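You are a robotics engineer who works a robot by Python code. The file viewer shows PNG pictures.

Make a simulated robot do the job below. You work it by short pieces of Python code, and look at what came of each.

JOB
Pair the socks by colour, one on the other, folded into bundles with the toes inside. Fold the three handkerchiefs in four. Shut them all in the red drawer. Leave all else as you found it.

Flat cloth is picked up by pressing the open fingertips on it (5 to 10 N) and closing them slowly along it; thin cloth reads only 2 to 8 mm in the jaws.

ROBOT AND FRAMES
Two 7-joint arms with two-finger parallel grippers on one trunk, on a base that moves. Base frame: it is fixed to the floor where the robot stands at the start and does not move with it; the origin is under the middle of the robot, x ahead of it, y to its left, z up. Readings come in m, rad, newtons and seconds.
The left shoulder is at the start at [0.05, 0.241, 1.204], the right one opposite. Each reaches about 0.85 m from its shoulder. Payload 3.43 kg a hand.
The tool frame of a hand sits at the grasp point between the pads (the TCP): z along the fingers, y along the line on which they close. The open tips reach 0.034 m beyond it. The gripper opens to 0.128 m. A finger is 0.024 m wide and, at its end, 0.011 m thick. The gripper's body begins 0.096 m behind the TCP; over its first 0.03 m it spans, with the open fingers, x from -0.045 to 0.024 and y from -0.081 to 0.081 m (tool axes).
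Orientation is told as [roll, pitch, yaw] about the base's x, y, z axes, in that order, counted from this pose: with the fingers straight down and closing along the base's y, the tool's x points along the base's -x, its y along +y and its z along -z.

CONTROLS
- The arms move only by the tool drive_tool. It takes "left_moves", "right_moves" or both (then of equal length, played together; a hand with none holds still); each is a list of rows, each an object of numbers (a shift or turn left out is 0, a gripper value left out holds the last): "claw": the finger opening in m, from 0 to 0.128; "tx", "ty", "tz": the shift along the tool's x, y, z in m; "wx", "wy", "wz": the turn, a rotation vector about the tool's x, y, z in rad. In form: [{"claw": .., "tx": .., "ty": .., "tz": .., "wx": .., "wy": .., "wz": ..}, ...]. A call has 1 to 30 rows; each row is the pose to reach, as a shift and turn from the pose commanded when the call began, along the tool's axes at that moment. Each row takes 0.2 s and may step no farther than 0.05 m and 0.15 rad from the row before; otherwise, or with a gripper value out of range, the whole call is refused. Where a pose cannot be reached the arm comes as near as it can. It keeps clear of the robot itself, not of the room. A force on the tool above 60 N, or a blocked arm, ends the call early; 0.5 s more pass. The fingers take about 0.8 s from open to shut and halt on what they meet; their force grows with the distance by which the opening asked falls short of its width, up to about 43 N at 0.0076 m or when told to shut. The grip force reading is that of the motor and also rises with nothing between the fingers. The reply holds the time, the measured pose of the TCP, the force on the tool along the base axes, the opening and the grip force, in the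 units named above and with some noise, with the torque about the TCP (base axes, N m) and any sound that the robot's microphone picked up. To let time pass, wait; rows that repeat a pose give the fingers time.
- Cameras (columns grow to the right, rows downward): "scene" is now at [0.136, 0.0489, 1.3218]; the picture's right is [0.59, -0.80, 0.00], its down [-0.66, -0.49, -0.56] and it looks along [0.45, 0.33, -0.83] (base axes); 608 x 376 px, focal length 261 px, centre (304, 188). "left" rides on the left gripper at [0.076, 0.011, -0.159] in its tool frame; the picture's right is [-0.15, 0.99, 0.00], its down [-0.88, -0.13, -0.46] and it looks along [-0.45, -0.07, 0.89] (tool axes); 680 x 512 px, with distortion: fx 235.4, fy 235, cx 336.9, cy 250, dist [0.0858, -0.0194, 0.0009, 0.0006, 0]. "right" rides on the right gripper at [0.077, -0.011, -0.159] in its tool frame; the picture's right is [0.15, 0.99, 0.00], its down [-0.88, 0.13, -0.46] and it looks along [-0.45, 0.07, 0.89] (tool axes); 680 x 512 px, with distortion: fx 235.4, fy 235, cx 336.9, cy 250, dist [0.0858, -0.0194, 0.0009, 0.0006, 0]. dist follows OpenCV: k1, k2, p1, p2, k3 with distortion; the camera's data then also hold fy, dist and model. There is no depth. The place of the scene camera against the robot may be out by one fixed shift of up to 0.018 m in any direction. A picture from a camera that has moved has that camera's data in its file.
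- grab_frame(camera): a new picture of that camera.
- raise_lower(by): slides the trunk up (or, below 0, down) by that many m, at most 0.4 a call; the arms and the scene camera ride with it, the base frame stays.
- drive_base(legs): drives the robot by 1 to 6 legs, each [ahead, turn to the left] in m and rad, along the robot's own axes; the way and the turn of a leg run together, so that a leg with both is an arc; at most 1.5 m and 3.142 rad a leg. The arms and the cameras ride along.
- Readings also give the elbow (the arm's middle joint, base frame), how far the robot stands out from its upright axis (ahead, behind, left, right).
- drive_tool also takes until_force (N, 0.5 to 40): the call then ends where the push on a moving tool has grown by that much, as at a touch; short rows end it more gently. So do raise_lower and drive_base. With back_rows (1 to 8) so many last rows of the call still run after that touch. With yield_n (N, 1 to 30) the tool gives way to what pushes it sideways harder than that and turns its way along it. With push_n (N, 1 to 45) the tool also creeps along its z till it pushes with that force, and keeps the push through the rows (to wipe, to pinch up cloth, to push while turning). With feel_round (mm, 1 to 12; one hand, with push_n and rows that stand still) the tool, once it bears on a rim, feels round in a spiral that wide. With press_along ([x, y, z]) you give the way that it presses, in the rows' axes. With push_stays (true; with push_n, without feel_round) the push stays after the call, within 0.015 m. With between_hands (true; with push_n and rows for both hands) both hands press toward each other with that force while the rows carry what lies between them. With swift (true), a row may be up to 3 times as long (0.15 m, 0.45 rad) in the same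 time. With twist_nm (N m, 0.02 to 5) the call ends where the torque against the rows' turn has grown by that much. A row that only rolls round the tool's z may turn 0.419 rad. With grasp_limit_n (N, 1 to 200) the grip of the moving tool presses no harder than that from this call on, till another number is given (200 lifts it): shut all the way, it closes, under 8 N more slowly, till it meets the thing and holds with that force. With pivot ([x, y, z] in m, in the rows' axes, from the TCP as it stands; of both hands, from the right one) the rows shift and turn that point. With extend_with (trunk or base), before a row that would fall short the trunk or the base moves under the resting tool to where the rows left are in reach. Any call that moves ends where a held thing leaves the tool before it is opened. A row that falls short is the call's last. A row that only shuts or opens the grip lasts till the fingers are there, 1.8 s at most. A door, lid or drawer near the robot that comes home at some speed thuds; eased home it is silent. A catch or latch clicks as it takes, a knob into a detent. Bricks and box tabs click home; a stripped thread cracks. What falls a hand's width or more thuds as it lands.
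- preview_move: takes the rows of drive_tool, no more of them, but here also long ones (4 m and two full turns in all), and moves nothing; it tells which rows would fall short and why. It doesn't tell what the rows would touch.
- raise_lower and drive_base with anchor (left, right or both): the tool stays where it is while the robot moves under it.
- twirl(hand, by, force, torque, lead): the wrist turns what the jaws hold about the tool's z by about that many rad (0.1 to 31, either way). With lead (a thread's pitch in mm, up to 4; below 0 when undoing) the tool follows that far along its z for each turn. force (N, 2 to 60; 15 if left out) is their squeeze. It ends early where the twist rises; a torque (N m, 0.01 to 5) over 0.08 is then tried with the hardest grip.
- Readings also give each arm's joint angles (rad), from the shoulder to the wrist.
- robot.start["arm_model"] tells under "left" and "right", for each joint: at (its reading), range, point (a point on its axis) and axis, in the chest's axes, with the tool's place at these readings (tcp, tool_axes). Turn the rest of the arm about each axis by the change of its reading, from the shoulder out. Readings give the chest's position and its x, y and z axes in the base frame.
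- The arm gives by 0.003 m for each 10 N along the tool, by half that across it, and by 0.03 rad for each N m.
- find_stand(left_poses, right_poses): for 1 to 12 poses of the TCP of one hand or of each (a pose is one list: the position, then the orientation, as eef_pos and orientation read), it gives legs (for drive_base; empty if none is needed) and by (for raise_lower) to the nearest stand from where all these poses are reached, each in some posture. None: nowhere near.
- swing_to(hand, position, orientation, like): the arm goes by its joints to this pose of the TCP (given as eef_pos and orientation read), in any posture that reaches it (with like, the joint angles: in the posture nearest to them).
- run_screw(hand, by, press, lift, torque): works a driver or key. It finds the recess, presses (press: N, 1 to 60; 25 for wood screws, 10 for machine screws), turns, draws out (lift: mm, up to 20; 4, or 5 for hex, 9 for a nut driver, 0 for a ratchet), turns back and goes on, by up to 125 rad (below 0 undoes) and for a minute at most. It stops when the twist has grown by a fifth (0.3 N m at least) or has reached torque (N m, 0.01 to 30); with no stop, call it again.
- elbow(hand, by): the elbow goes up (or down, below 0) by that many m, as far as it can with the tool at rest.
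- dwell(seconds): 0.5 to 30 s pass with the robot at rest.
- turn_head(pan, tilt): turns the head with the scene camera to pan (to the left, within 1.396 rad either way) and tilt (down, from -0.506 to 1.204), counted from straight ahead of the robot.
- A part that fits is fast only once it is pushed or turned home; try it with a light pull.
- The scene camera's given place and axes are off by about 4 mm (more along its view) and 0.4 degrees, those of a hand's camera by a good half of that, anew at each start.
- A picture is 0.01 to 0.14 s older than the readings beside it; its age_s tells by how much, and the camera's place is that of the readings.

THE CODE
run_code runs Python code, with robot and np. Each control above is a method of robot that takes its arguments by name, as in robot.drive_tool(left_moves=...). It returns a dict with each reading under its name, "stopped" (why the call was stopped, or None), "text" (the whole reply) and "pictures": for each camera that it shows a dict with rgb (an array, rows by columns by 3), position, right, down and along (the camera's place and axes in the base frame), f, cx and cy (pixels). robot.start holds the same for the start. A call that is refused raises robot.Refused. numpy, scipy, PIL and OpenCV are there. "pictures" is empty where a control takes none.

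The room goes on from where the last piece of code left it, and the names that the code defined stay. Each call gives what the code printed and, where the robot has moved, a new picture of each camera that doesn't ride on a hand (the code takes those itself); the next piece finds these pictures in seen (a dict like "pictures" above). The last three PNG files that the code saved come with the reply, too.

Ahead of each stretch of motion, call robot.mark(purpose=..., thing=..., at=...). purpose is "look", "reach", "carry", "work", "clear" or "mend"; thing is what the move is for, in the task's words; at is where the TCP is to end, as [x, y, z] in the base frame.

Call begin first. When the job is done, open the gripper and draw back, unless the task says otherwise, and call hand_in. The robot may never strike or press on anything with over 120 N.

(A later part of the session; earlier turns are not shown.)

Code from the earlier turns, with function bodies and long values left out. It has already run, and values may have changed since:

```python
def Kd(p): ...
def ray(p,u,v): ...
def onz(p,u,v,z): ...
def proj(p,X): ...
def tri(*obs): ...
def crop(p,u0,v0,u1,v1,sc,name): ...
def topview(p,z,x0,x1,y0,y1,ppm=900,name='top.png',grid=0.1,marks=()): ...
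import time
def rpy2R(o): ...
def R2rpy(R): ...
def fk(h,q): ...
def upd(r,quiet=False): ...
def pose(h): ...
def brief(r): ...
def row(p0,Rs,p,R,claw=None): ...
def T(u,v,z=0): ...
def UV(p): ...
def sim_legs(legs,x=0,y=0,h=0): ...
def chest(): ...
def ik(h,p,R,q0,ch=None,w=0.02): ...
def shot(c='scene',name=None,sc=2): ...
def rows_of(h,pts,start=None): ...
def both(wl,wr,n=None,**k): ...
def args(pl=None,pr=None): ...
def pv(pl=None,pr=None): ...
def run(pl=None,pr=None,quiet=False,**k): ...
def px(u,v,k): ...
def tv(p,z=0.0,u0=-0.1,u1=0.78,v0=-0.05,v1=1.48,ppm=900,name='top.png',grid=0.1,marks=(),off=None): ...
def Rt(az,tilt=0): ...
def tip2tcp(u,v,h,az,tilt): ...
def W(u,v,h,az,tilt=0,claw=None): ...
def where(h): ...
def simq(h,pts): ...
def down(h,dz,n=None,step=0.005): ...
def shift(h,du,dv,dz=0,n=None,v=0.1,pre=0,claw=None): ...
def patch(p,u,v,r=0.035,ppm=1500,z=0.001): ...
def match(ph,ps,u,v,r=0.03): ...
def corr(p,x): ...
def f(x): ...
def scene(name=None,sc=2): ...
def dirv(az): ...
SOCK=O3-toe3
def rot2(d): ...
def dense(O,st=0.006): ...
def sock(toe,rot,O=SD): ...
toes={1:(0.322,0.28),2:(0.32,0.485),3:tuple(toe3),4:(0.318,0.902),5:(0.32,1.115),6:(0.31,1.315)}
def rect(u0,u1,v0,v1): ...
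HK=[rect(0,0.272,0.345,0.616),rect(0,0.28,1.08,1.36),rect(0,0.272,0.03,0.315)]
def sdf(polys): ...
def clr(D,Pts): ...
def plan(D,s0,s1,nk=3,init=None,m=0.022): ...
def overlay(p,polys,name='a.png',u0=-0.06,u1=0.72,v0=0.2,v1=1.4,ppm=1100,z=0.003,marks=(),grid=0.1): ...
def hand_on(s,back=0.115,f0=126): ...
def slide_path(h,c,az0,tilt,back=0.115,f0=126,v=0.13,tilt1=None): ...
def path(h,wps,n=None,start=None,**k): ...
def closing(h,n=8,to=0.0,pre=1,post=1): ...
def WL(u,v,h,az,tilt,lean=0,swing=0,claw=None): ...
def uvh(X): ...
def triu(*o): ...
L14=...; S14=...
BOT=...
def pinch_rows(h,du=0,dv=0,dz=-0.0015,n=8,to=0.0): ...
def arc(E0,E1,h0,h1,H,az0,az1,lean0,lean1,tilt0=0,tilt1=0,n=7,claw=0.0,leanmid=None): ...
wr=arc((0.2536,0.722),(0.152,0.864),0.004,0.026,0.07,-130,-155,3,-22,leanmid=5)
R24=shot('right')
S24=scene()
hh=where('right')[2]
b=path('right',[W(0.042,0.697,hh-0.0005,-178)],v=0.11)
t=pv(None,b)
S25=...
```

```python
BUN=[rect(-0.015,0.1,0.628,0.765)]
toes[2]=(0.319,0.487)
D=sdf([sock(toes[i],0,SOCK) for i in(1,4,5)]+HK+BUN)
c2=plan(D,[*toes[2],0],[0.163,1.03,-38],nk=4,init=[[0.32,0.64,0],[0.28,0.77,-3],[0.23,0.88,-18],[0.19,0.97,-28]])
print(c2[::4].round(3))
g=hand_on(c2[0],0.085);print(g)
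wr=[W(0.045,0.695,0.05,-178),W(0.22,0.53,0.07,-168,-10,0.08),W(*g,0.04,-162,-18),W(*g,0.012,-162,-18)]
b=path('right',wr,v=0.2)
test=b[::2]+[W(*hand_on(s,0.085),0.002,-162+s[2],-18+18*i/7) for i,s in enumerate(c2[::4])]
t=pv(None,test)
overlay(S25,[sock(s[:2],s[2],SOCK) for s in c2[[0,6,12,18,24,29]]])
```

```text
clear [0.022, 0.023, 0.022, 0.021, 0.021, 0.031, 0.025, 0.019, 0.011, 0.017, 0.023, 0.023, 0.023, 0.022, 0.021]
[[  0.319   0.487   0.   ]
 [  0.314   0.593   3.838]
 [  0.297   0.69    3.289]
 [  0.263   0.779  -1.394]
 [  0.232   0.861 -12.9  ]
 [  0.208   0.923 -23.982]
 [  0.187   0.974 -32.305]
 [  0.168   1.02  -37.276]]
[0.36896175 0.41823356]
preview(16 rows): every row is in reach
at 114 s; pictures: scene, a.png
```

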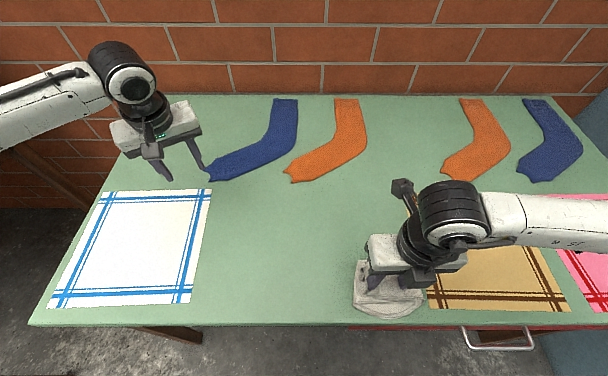

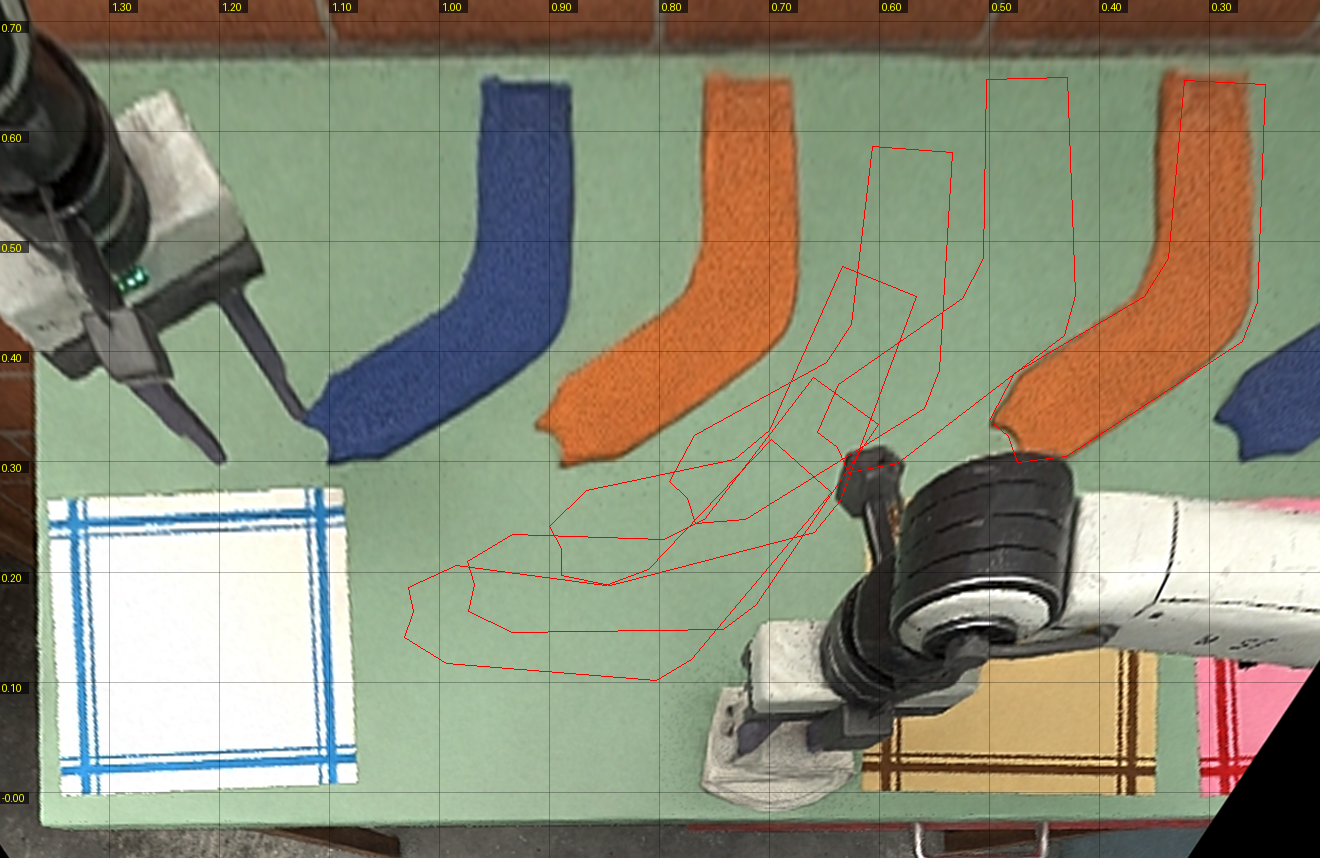

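```python
robot.mark(purpose='reach',thing='right orange sock',at=list(W(*g,0.002,-162,-18)[0]))
run(None,b,quiet=True)
run(None,down('right',0.016,n=5),until_force=6);print(where('right'))
b=slide_path('right',c2,-162,-18,back=0.085,v=0.13)
b=[(p-np.array([0,0,0.0005]),R,c) for p,R,c in b]
t=pv(None,b)
if 'short' not in t:
    robot.mark(purpose='carry',thing='right orange sock, to the front of the table',at=list(b[-1][0]))
    run(None,b);print(where('right'))
    S26=scene();R26=shot('right','c.png',1.2)
    overlay(S26,[sock(c2[-1][:2],c2[-1][2],SOCK)])
```

```text
t=119.3 stopped=stopped in row 5 (right hand): the force on the tool changed by as much as was asked; the commanded pose now lies on the row's line, as far along as the tool got
  left [0.7528, 1.1799, 0.8936] [-0.002, -0.204, 0.609] F [0.6, 0.8, 0.9] open 0.0583 gf 0.0 q [1.206, 0.834, -1.33, 1.695, 1.127, -1.518, 1.354] elb [0.479, 1.341, 1.131]
  right [0.9155, 0.4836, 0.8171] [0.002, 0.311, -2.754] F [1.4, 0.1, 4.7] open 0.0788 gf 0.0 q [1.121, 0.819, -1.285, 0.901, -1.7, 1.044, -0.264] elb [0.558, 0.432, 1.113]
  > right joints allow a turn about the tool's z of: [3.316, -2.618]
  > stops so far: 1
  > stopped in row 5 (right hand): the force on the tool changed by as much as was asked; the commanded pose now lies on the row's line, as far along as the tool got
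[0.367  0.4149 0.0017]
preview(25 rows): every row is in reach
t=124.7 stopped=None
  left [0.7529, 1.1795, 0.8938] [-0.002, -0.204, 0.609] F [0.5, 0.7, 0.9] open 0.0583 gf 0.0 q [1.204, 0.834, -1.332, 1.693, 1.127, -1.517, 1.354] elb [0.479, 1.341, 1.132]
  right [0.6628, 0.9947, 0.8176] [0.0, 0.318, 2.882] F [3.7, -2.9, 9.0] open 0.0788 gf 0.0 q [1.028, -0.145, -1.543, 1.388, -2.423, 1.669, 1.857] elb [0.587, 0.714, 1.051]
  > right joints allow a turn about the tool's z of: [1.396, -5.061]
  > stops so far: 1
[0.1577 0.9446 0.0022]
at 125 s; pictures: scene, c.png, a.png
```

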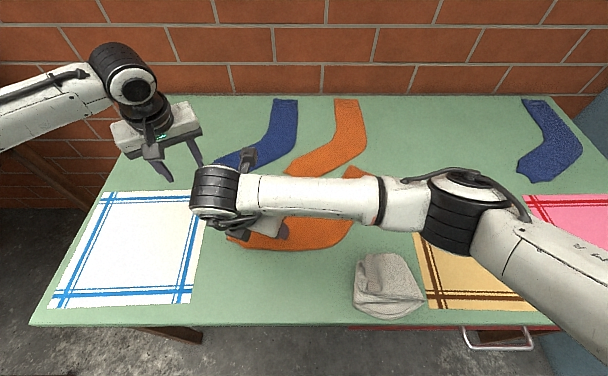

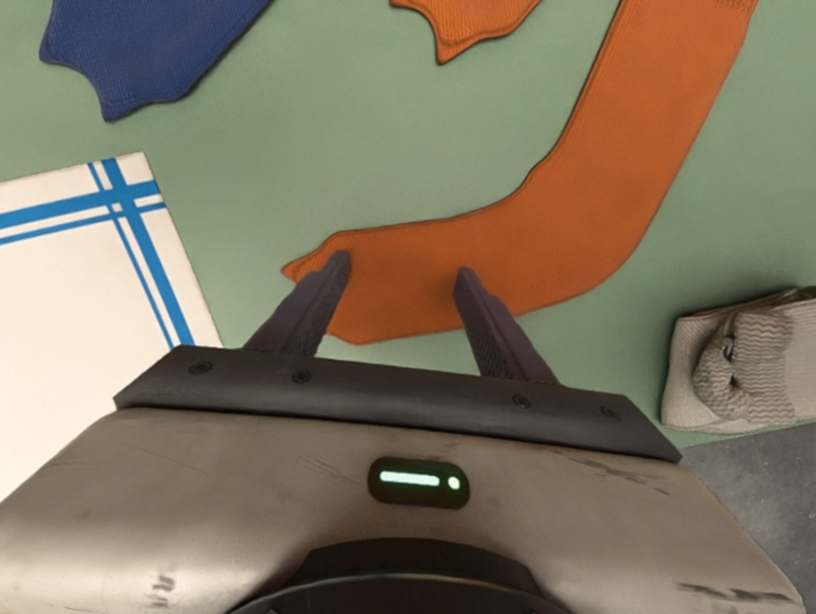

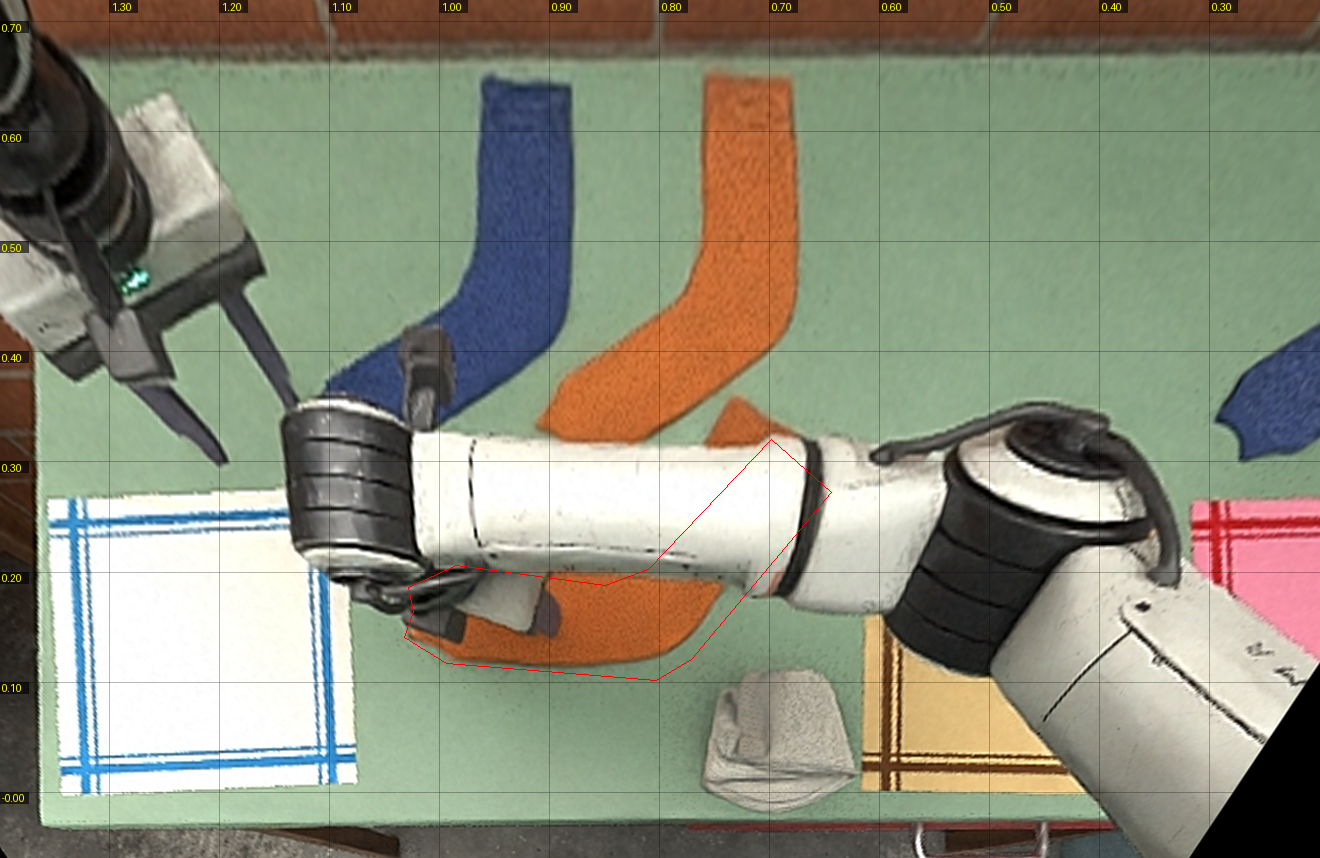

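```python
run(None,path('right',[W(0.158,0.946,0.0022,-208,-18)],n=5),quiet=True)
toe4=np.array([0.317,0.901]);g4=toe4-0.040*dirv(127);print(g4)
wr=[W(0.158,0.94,0.035,-206,-17),W(0.21,0.68,0.08,-165,-8),W(0.27,0.46,0.07,-130,0,0.042)]
b=path('right',wr,v=0.2)
n0=7
a=[(*pose('left'),None)]*n0+path('left',[W(0.32,0.93,0.05,33,20),W(*g4,0.012,32,22,0.05)],n=len(b)-n0+1)
b=b+b[-1:]*(len(a)-len(b))
t=pv(a,b)
if 'short' not in t:
    robot.mark(purpose='reach',thing='toe of the left orange sock',at=list(W(*g4,0.002,32,22)[0]))
    run(a,b);S27=scene();L27=shot('left','b.png',1.2)
    overlay(S27,[],name='c.png',u0=0,u1=0.45,v0=0.55,v1=1.15,ppm=2000,grid=0.05)
```

```text
[0.3410726  0.86905458]
preview(17 rows): every row is in reach
t=130.0 stopped=None
  left [0.8502, 0.9321, 0.827] [-0.002, -0.384, 0.644] F [0.6, -1.4, 0.4] open 0.0515 gf 0.0 q [1.203, -0.042, -1.494, 0.935, 0.831, -1.426, 1.599] elb [0.581, 1.099, 1.096]
  right [0.8145, 0.5193, 0.8809] [-0.003, -0.005, -2.189] F [1.4, -1.1, 1.9] open 0.041 gf 0.0 q [1.25, 0.956, -1.361, 1.349, -1.737, 1.484, -0.482] elb [0.541, 0.402, 1.148]
  > left joints allow a turn about the tool's z of: [4.712, -1.745]
  > right joints allow a turn about the tool's z of: [3.491, -2.443]
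  > stops so far: 1
at 130 s; pictures: scene, b.png, c.png
```

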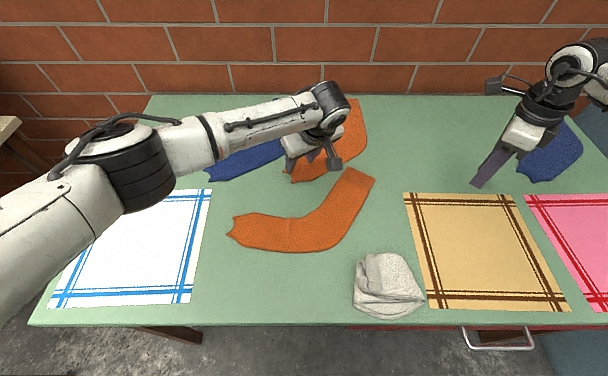

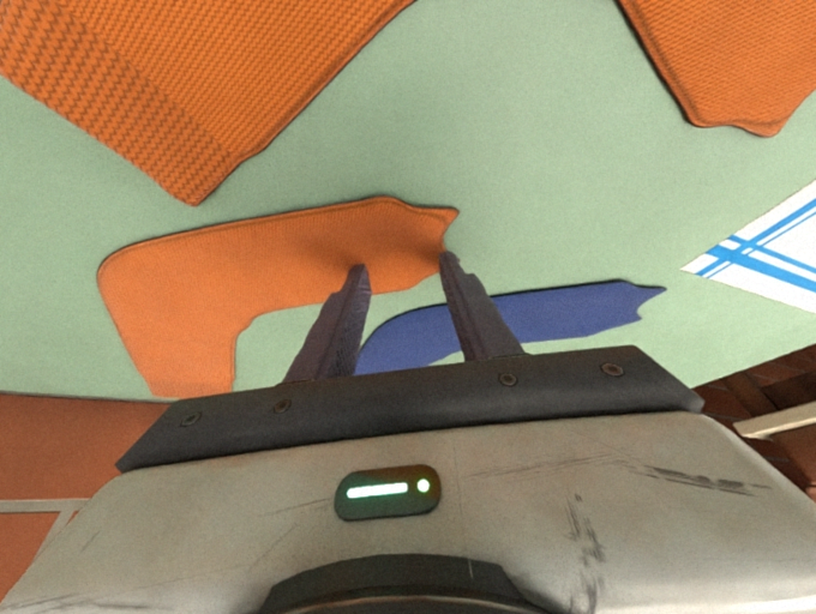

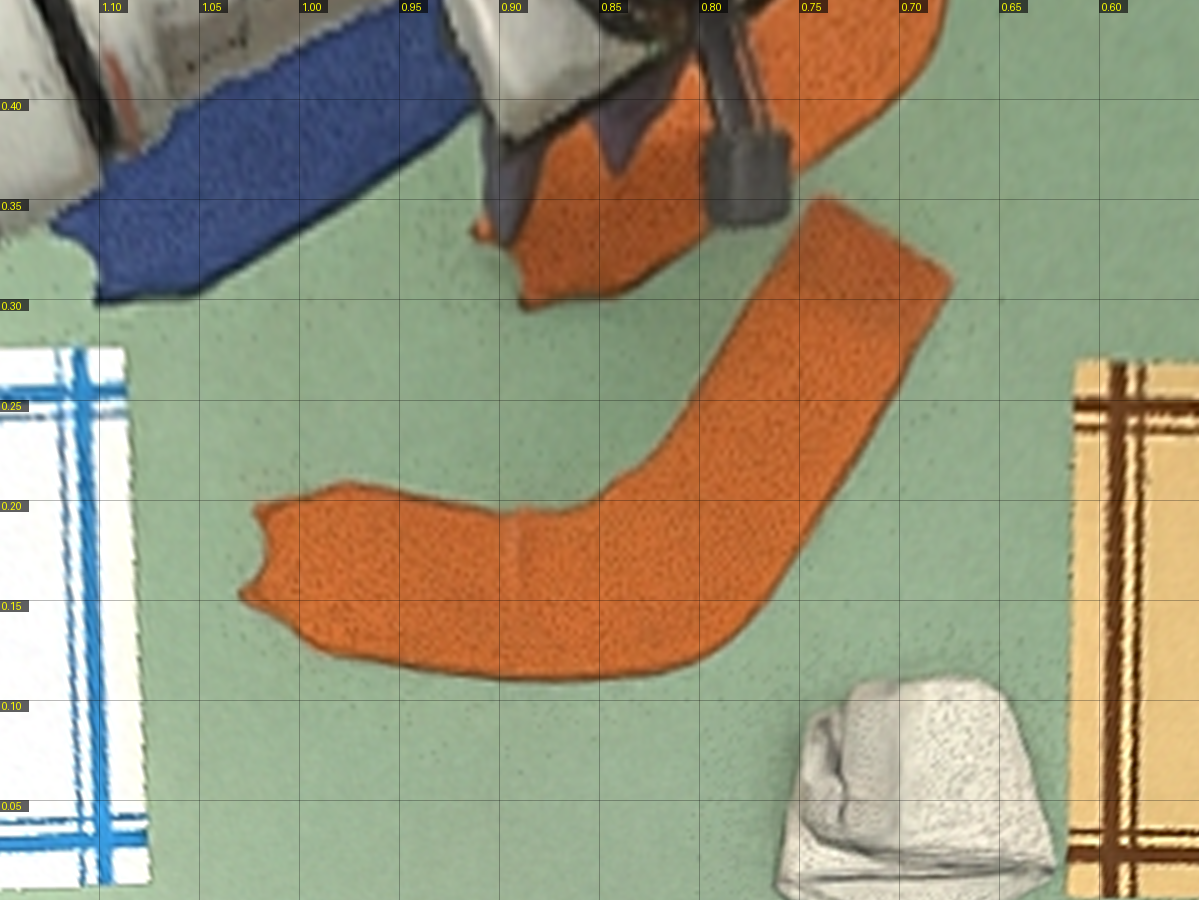

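```python
run(down('left',0.014,n=4),None,until_force=6,quiet=True);print(where('left'))
d=-0.01*dirv(122)
run(pinch_rows('left',d[0],d[1],dz=-0.0018,n=7));print(where('left'))
L28=shot('left');crop(L28,180,100,480,300,3,'b.png')
wl=[WL(0.362,0.845,0.06,32,22,8),WL(0.41,0.80,0.20,26,22,30,4),WL(0.435,0.785,0.31,12,22,45,8),WL(0.42,0.775,0.375,0,22,45,10)]
a=path('left',wl,v=0.15,claw0=0)
t=pv(a+[WL(0.30,0.705,0.36,-12,22,45,10)])
```

```text
[0.3416 0.8688 0.003 ]
t=133.6 stopped=None
  left [0.8557, 0.9252, 0.818] [-0.003, -0.386, 0.646] F [0.4, -0.4, 5.4] open 0.0036 gf 42.8 q [1.189, -0.091, -1.489, 0.846, 0.815, -1.393, 1.574] elb [0.579, 1.084, 1.092]
  right [0.8143, 0.5196, 0.8812] [-0.002, -0.003, -2.189] F [2.6, -0.2, 1.9] open 0.041 gf 0.2 q [1.25, 0.955, -1.361, 1.349, -1.737, 1.484, -0.482] elb [0.541, 0.402, 1.148]
  > left joints allow a turn about the tool's z of: [4.712, -1.571]
  > stops so far: 1
[0.3462 0.8615 0.0027]
preview(16 rows): every row is in reach
at 134 s; pictures: scene, b.png
```

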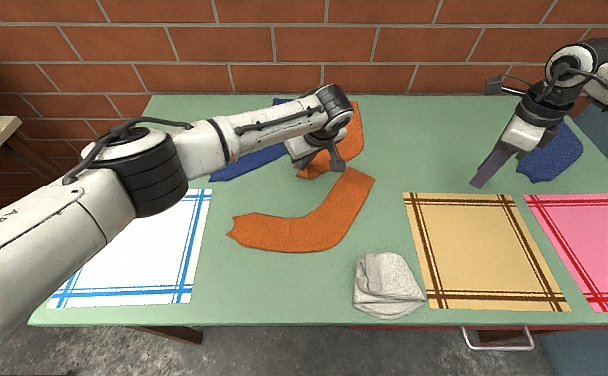

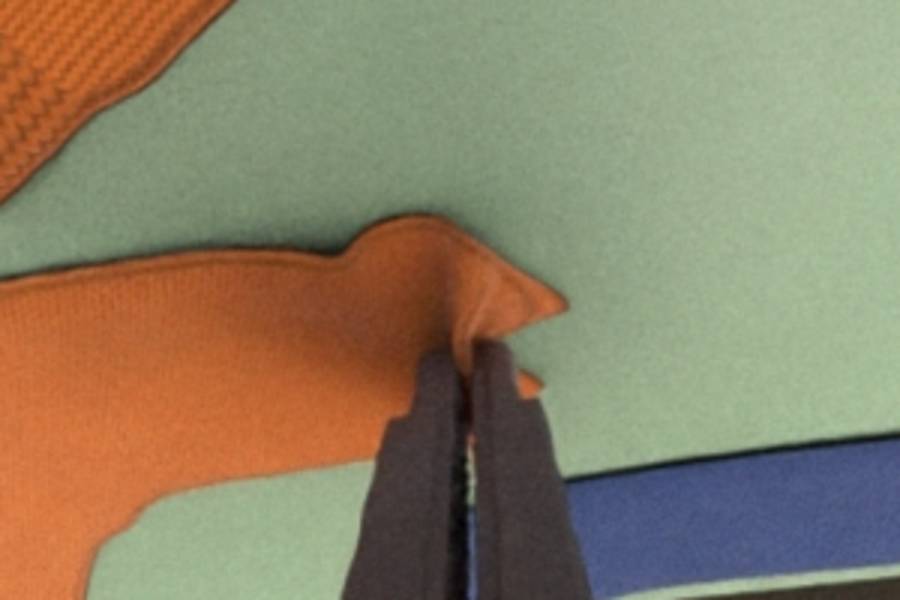

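```python
wl=[WL(0.362,0.845,0.06,32,22,8),WL(0.41,0.80,0.20,26,22,30,4),WL(0.435,0.785,0.31,12,22,45,8),WL(0.41,0.77,0.385,0,22,45,10),WL(0.34,0.73,0.385,-10,22,45,10),WL(0.299,0.706,0.368,-16,22,45,10)]
a=path('left',wl,v=0.13,claw0=0);print(len(a))
robot.mark(purpose='carry',thing='left orange sock, onto its mate',at=list(WL(0.17,0.97,0.01,-8,22)[0]))
run(a);time.sleep(2);S29=scene();L29=shot('left');crop(S29,300,20,460,240,5,'a.png');crop(L29,300,70,560,240,4,'b.png')
```

```text
22
t=138.4 stopped=None
  left [0.8312, 0.7913, 1.1709] [-0.773, -0.098, 0.068] F [-0.1, 0.2, 1.6] open 0.0032 gf 42.7 q [1.492, 0.01, -0.866, 1.023, 1.522, -1.452, 0.881] elb [0.6, 1.122, 1.194]
  right [0.8146, 0.5195, 0.8808] [-0.003, -0.005, -2.189] F [3.1, 0.5, 1.8] open 0.041 gf 0.1 q [1.25, 0.955, -1.361, 1.349, -1.737, 1.484, -0.482] elb [0.541, 0.402, 1.148]
  > left joints allow a turn about the tool's z of: [3.84, -2.094]
  > stops so far: 1
at 140 s; pictures: scene, a.png, b.png
```

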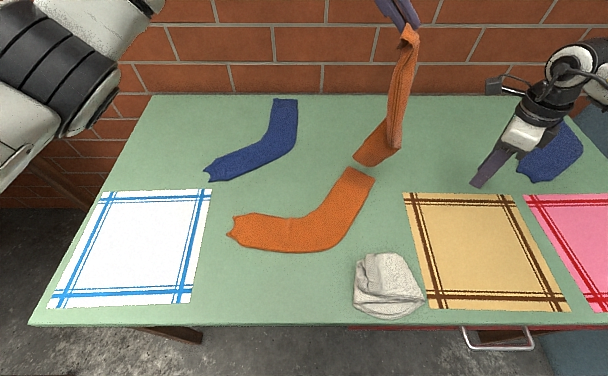

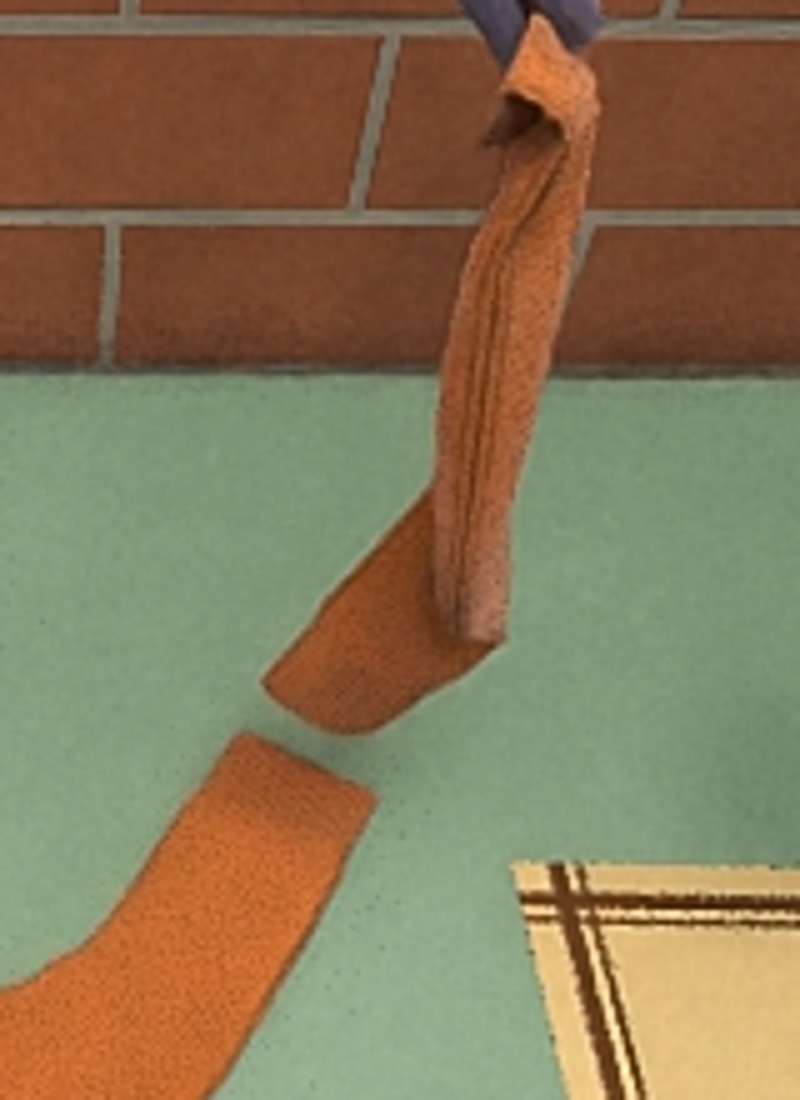

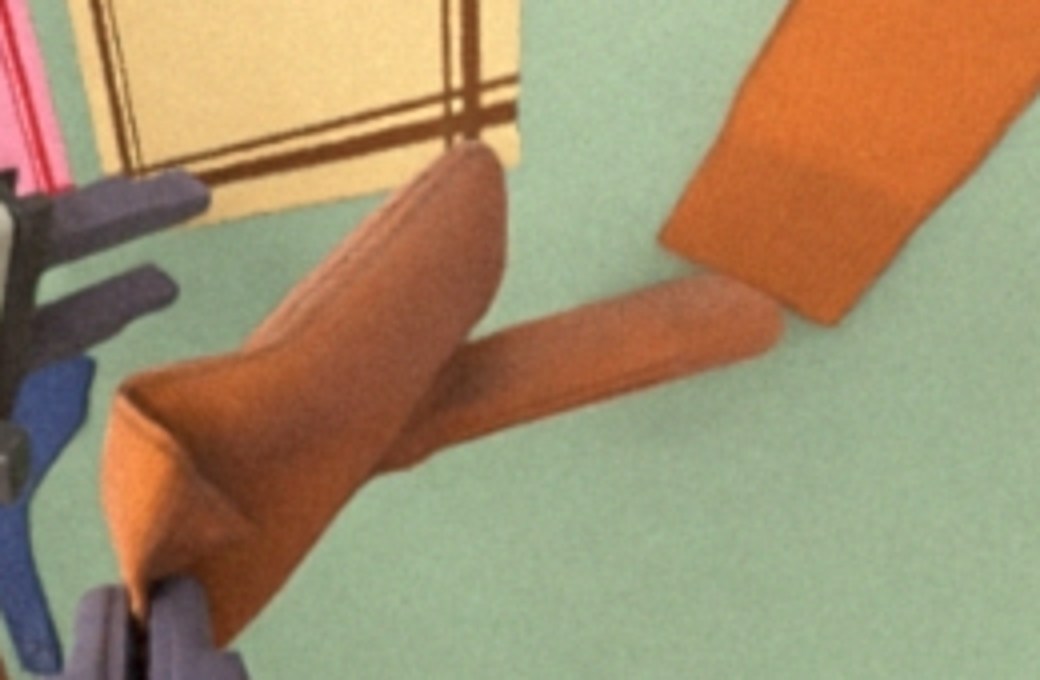

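```python
print('inner',triu((S29,352.4,157),(L29,493.7,156.2)),'outer',triu((S29,373,166),(L29,478,138.7)))
print('white was: inner',triu((corr(S14,np.zeros(6)) if False else S14,360,174),(L14,750/1.5,228/1.5)),'outer',triu((S14,381,184),(L14,722/1.5,199/1.5)))
```

```text
inner (array([0.343, 0.734, 0.05 ]), [0.0012, 0.0012]) outer (array([0.317, 0.696, 0.043]), [0.0103, 0.0103])
white was: inner (array([0.301, 0.719, 0.034]), [0.0001, 0.0001]) outer (array([0.27 , 0.682, 0.033]), [0.01, 0.01])
at 140 s; pictures: none, as the robot has not moved
```

```python
wl=[WL(0.292,0.703,0.325,-16,22,45,10),WL(0.258,0.735,0.282,-14,22,42,9),WL(0.212,0.778,0.222,-12,22,35,7),WL(0.175,0.826,0.160,-10,22,27,4),WL(0.150,0.872,0.122,-10,22,20,3),WL(0.153,0.92,0.077,-11,22,10,1),WL(0.163,0.962,0.03,-11,22,0,0)]
a=path('left',wl,v=0.10,claw0=0);print(len(a))
t=pv(a)
BOT2=np.array([(0.351,0.74),(0.309,0.674),(0.135,0.782),(0.114,0.83),(0.111,0.89),(0.124,0.987),(0.153,1.03),(0.174,1.016),(0.196,1.022),(0.208,0.978),(0.193,0.89),(0.2,0.853),(0.222,0.822)])
if 'short' not in t:
    run(a);S30=scene();L30=shot('left','b.png',1.5)
    overlay(S30,[BOT2],name='c.png',u0=0,u1=0.45,v0=0.55,v1=1.15,ppm=2000,grid=0.05,z=0.005)
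```

```text
25
preview(25 rows): every row is in reach
t=145.7 stopped=None
  left [0.6637, 1.0121, 0.8446] [-0.003, -0.382, -0.106] F [2.0, -0.8, -0.1] open 0.0032 gf 42.3 q [0.941, 0.691, -1.398, 2.133, 0.684, -1.473, 1.197] elb [0.478, 1.306, 1.06]
  right [0.8145, 0.5195, 0.8809] [-0.003, -0.005, -2.189] F [3.0, 1.0, 1.9] open 0.041 gf 0.0 q [1.251, 0.956, -1.361, 1.349, -1.737, 1.485, -0.482] elb [0.541, 0.402, 1.148]
  > left joints allow a turn about the tool's z of: [4.887, -2.793]
  > stops so far: 1
at 146 s; pictures: scene, b.png, c.png
```

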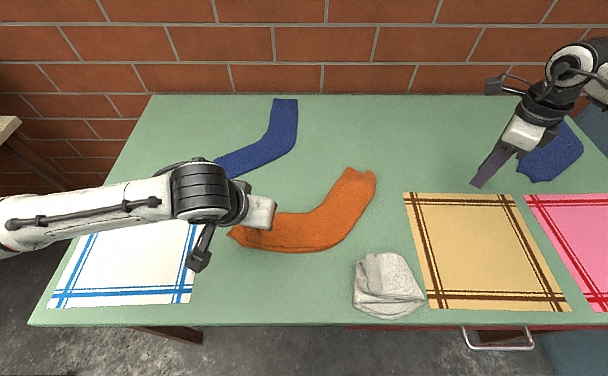

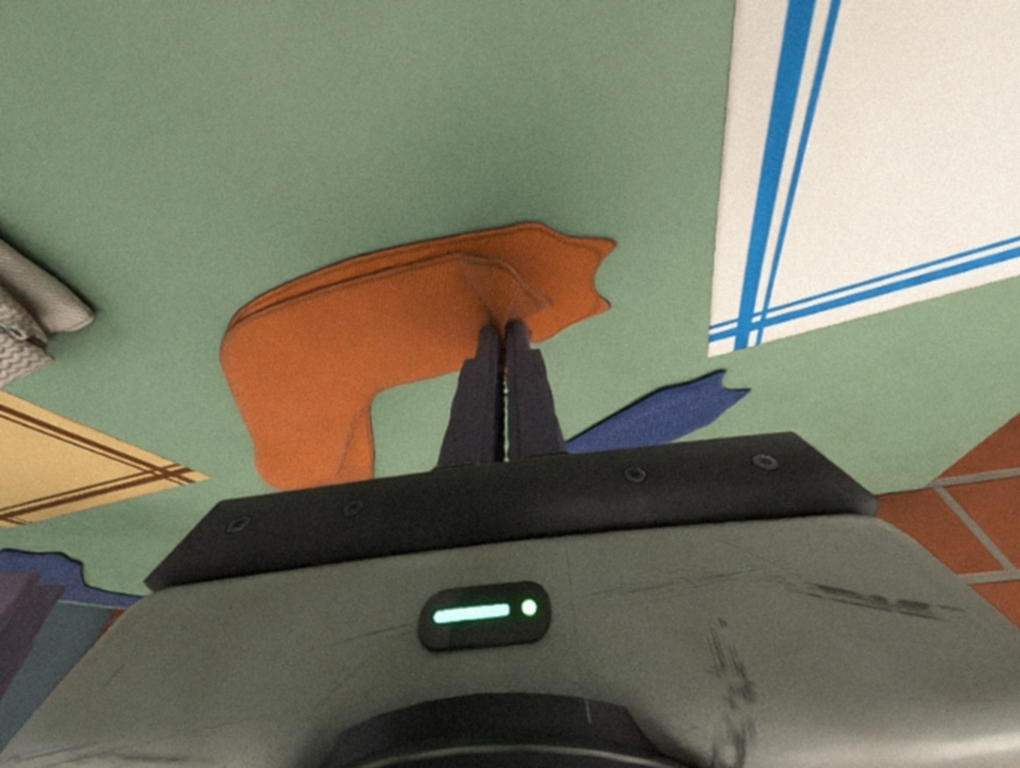

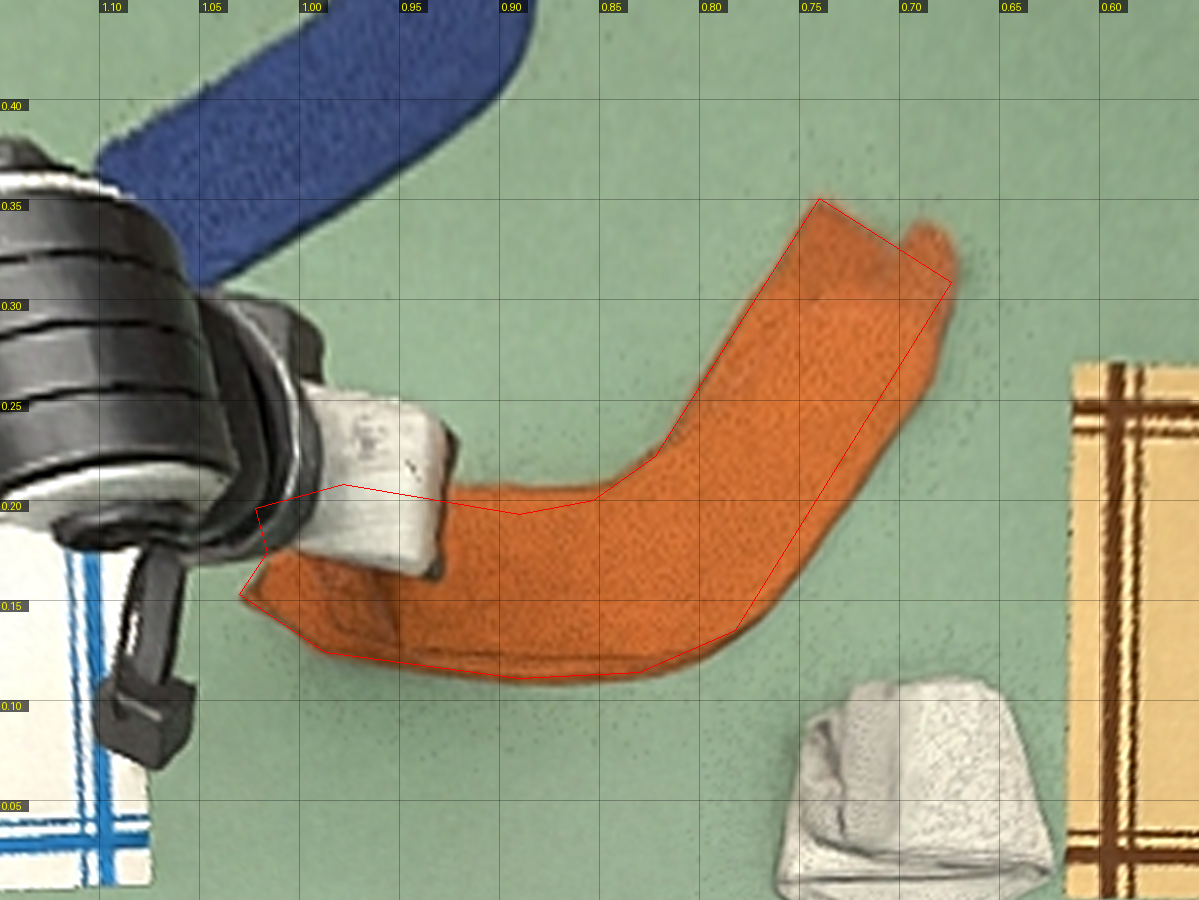

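```python
a=path('left',[WL(0.164,0.972,0.011,-11,20)],n=4)
a+=path('left',[WL(0.169,0.985,0.014,-7,0,3.5,claw=0.061)],n=7,start=a[-1][:2],claw0=0.003)
run(a,quiet=True);L31=shot('left','a.png',1.2)
robot.mark(purpose='reach',thing='both toes of the orange pair',at=list(WL(0.169,0.985,0.004,-7,0,3.5)[0]))
run(down('left',0.016,n=5),None,until_force=6,quiet=True);print(where('left'))
run(pinch_rows('left',-0.002,-0.015));print(where('left'))
L32=shot('left');crop(L32,180,100,480,300,4,'b.png');S32=scene()
overlay(S32,[BOT2],name='c.png',u0=0,u1=0.45,v0=0.55,v1=1.15,ppm=2000,grid=0.05,z=0.005)
```

```text
[0.1692 0.9848 0.0039]
t=153.1 stopped=None
  left [0.6712, 1.0237, 0.8175] [-0.063, -0.007, -0.044] F [1.4, 1.1, 4.4] open 0.0068 gf 19.2 q [0.993, 0.604, -1.328, 1.778, 1.121, -1.51, 0.983] elb [0.5, 1.286, 1.064]
  right [0.8144, 0.5195, 0.881] [-0.003, -0.003, -2.189] F [2.0, 0.2, 3.2] open 0.041 gf 0.1 q [1.251, 0.955, -1.361, 1.349, -1.737, 1.484, -0.482] elb [0.541, 0.402, 1.148]
  > left joints allow a turn about the tool's z of: [4.014, -2.443]
  > stops so far: 1
[0.1667 0.9711 0.0036]
at 153 s; pictures: scene, a.png, b.png, c.png
```

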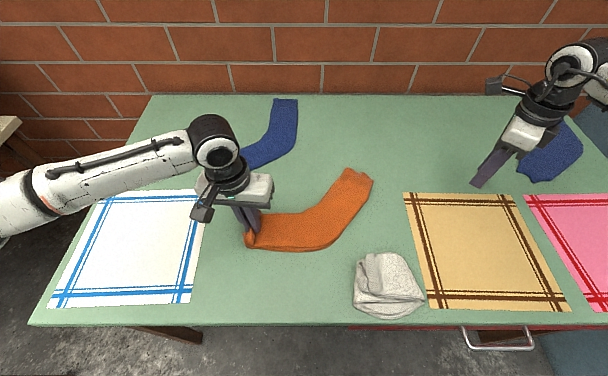

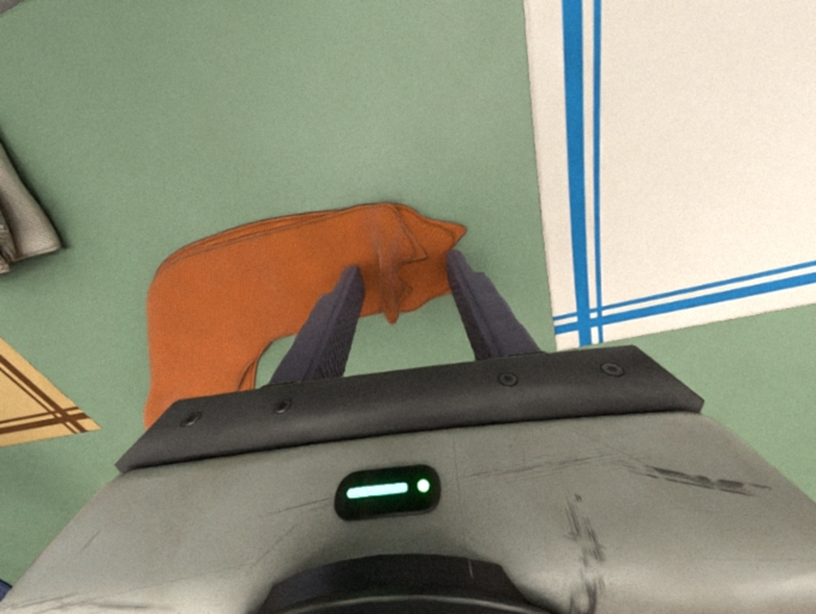

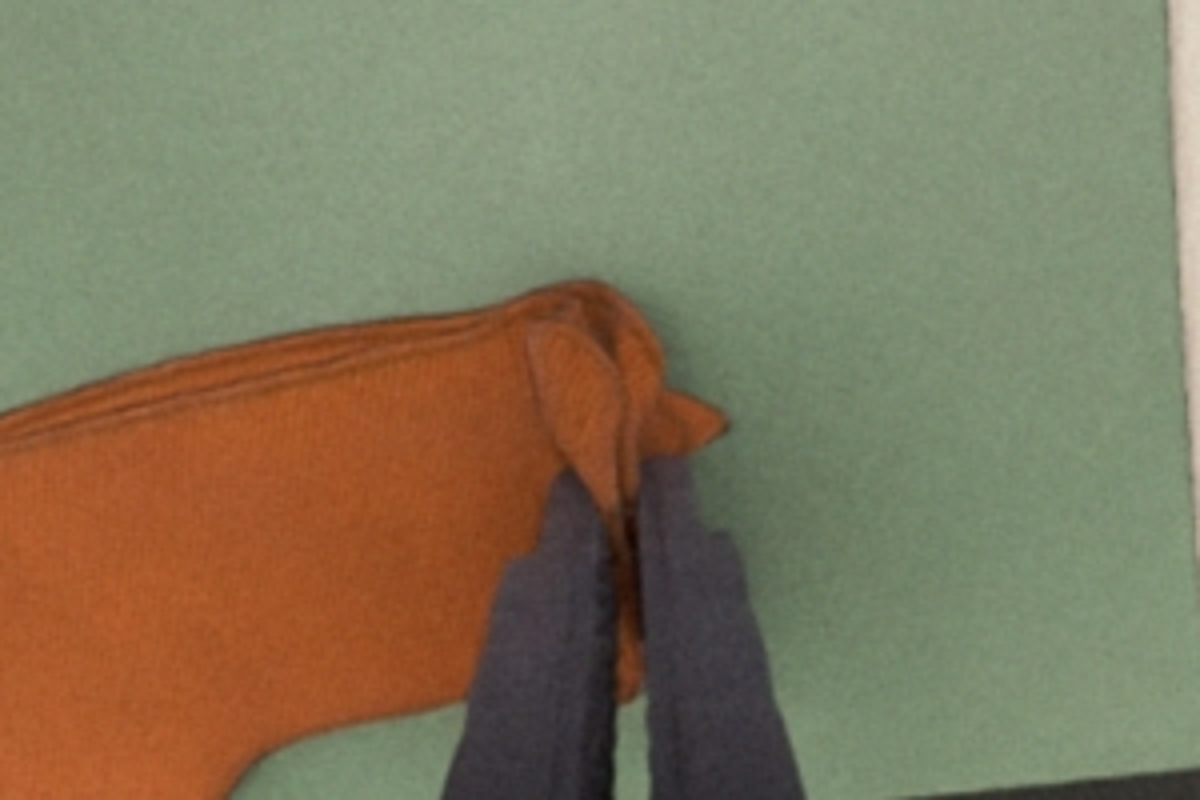

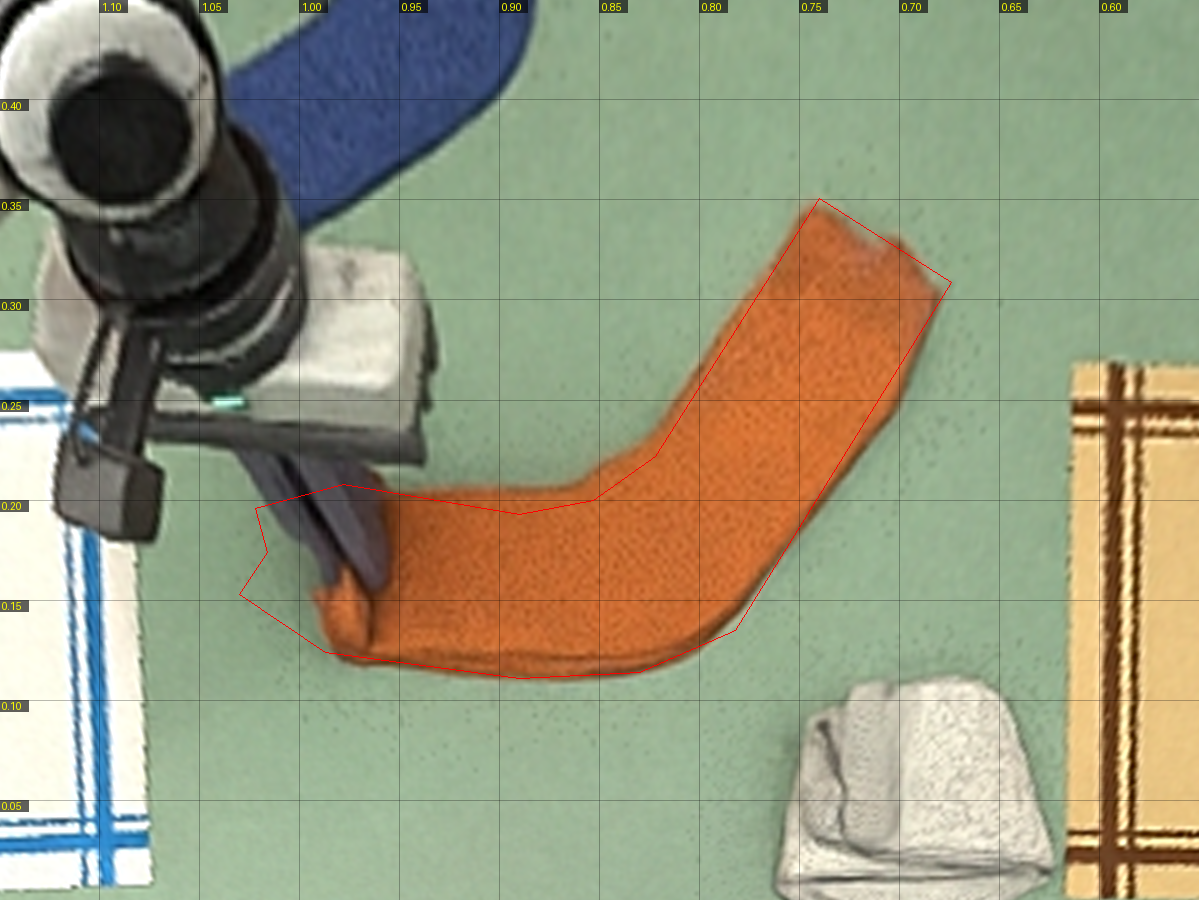

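```python
wl=arc((0.167,0.971),(0.199,0.818),0.004,0.018,0.062,-7,20,3.5,-19,leanmid=5)
a=[(*pose('left'),0.0)]+path('left',wl,v=0.1,claw0=0)
t=pv(a)
if 'short' not in t:
    robot.mark(purpose='work',thing='fold the toes of the orange pair inward',at=list(wl[-1][0]))
    run(a);L33=shot('left');crop(L33,150,50,530,320,3,'b.png');S33=scene();crop(S33,200,130,430,290,5,'c.png')
```

```text
preview(15 rows): every row is in reach
t=157.0 stopped=None
  left [0.7205, 0.8601, 0.8283] [0.339, 0.002, 0.436] F [1.0, 0.6, 1.1] open 0.0065 gf 18.9 q [1.267, -0.295, -1.658, 0.745, 1.319, -1.696, 1.422] elb [0.576, 1.022, 1.117]
  right [0.8146, 0.5195, 0.8809] [-0.003, -0.003, -2.189] F [0.5, 0.0, 3.2] open 0.041 gf 0.1 q [1.25, 0.955, -1.361, 1.349, -1.737, 1.484, -0.482] elb [0.541, 0.402, 1.148]
  > left joints allow a turn about the tool's z of: [4.363, -1.571]
  > stops so far: 1
at 157 s; pictures: scene, b.png, c.png
```

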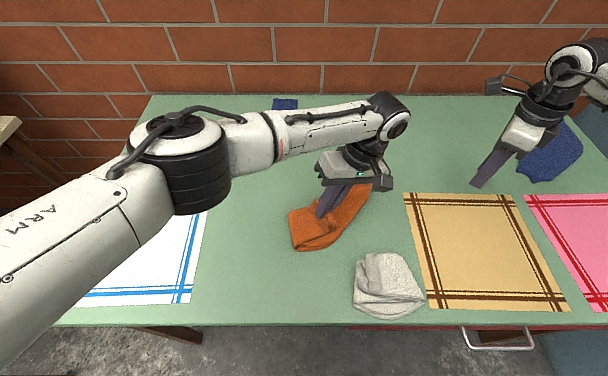

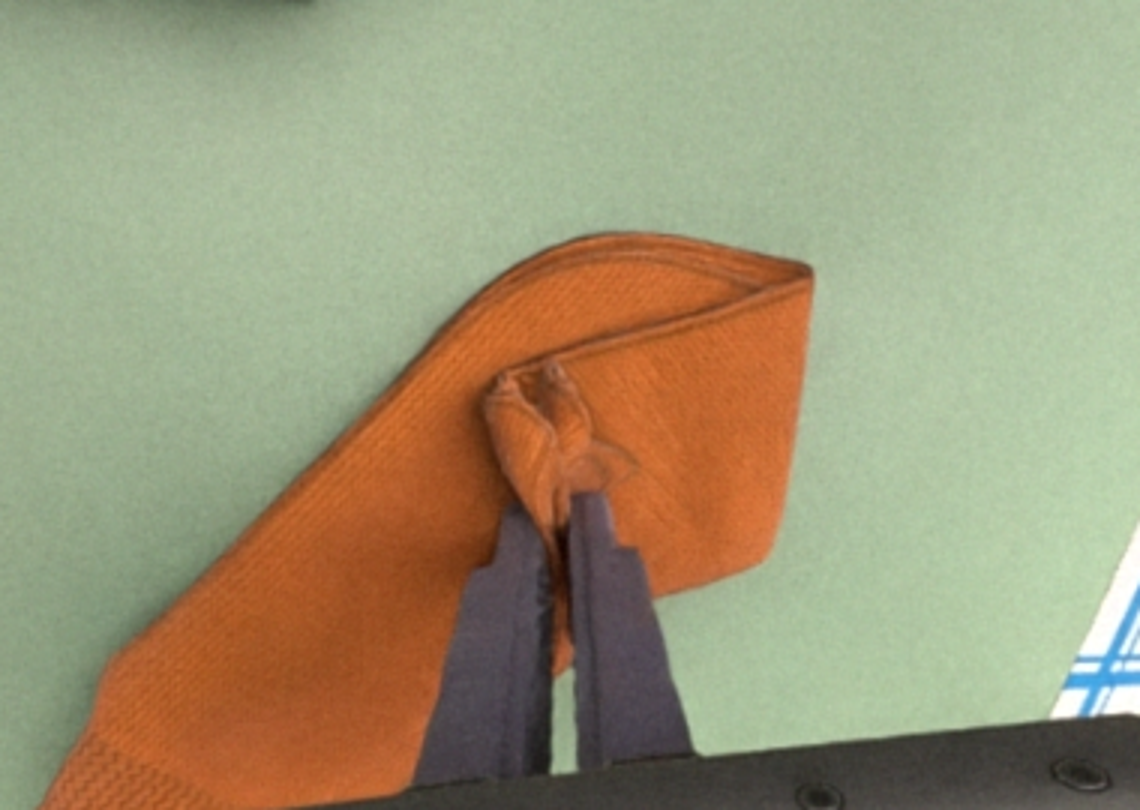

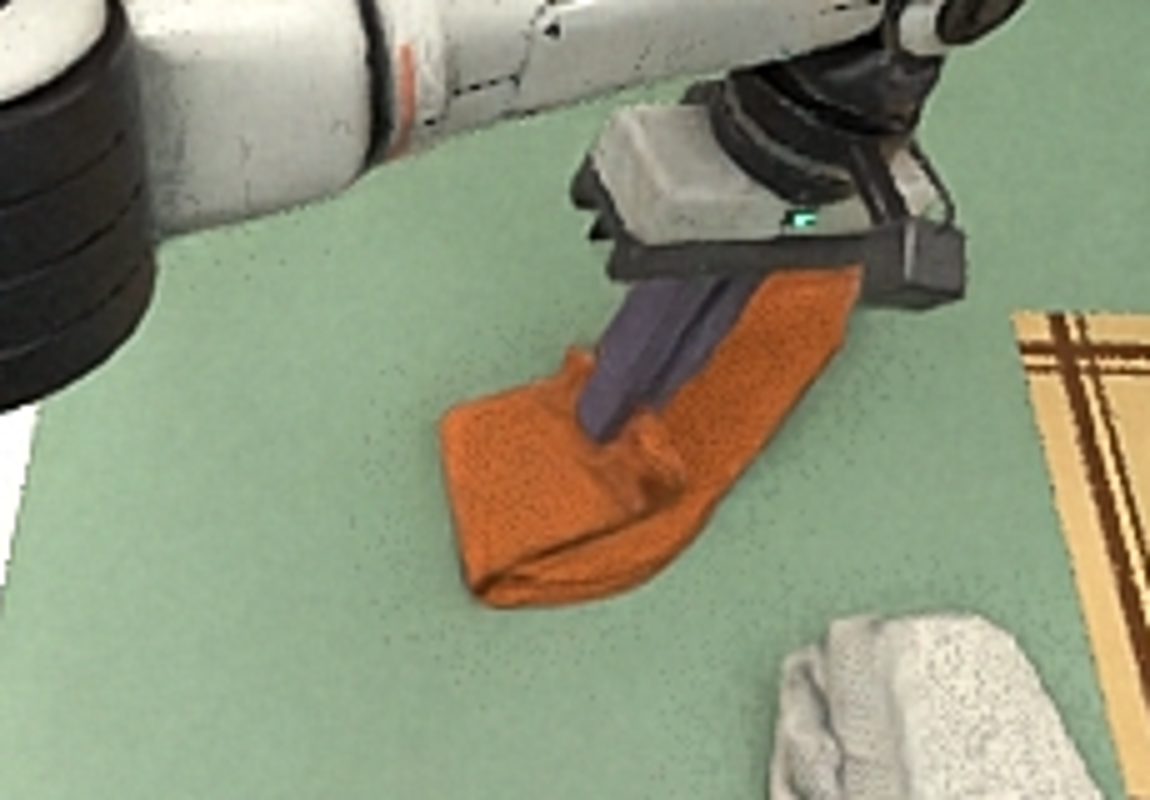

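```python
robot.mark(purpose='clear',thing='toes of the orange pair',at=list(W(0.30,1.15,0.07,32,18)[0]))
a=path('left',[WL(0.199,0.816,0.019,20,0,-19,claw=0.03)],n=4,ease=False)
a+=path('left',[WL(0.203,0.812,0.065,20,0,-15),WL(0.25,0.97,0.09,25,8,-5),WL(0.305,1.15,0.07,32,18,0,claw=0.05)],start=a[-1][:2],claw0=0.03,v=0.18)
gc=np.array([0.324,0.716])+0.026*dirv(147)
n0=9
b=[(*pose('right'),None)]*n0+path('right',[W(0.295,0.62,0.06,-125,0),W(*gc,0.03,-123,0,0.042)],n=len(a)-n0)
while len(a)<len(b): a.append(a[-1])
t=pv(a,b)
if 'short' not in t:
    run(a,b);S34=scene();R34=shot('right');crop(R34,100,80,480,320,3,'c.png')
    overlay(S34,[BOT2],name='a.png',u0=0,u1=0.4,v0=0.55,v1=1.15,ppm=2000,grid=0.05,z=0.008)
    overlay(R34,[BOT2],name='b.png',u0=0.08,u1=0.4,v0=0.62,v1=0.95,ppm=3000,grid=0.05,z=0.005,marks=[where('right')])
```

```text
preview(18 rows): every row is in reach
t=161.2 stopped=None
  left [0.7928, 1.2117, 0.8836] [0.002, -0.309, 0.641] F [0.5, -0.9, 0.7] open 0.0497 gf 0.0 q [1.356, 0.817, -1.569, 1.569, 1.117, -1.347, 1.372] elb [0.491, 1.337, 1.157]
  right [0.8251, 0.7926, 0.844] [0.0, -0.005, -2.061] F [1.1, -0.8, 0.9] open 0.041 gf 0.1 q [1.255, 0.325, -1.436, 1.141, -1.857, 1.478, -0.178] elb [0.626, 0.572, 1.115]
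  > left joints allow a turn about the tool's z of: [4.363, -1.745]
  > right joints allow a turn about the tool's z of: [3.316, -2.793]
  > stops so far: 1
at 161 s; pictures: scene, c.png, a.png, b.png
```

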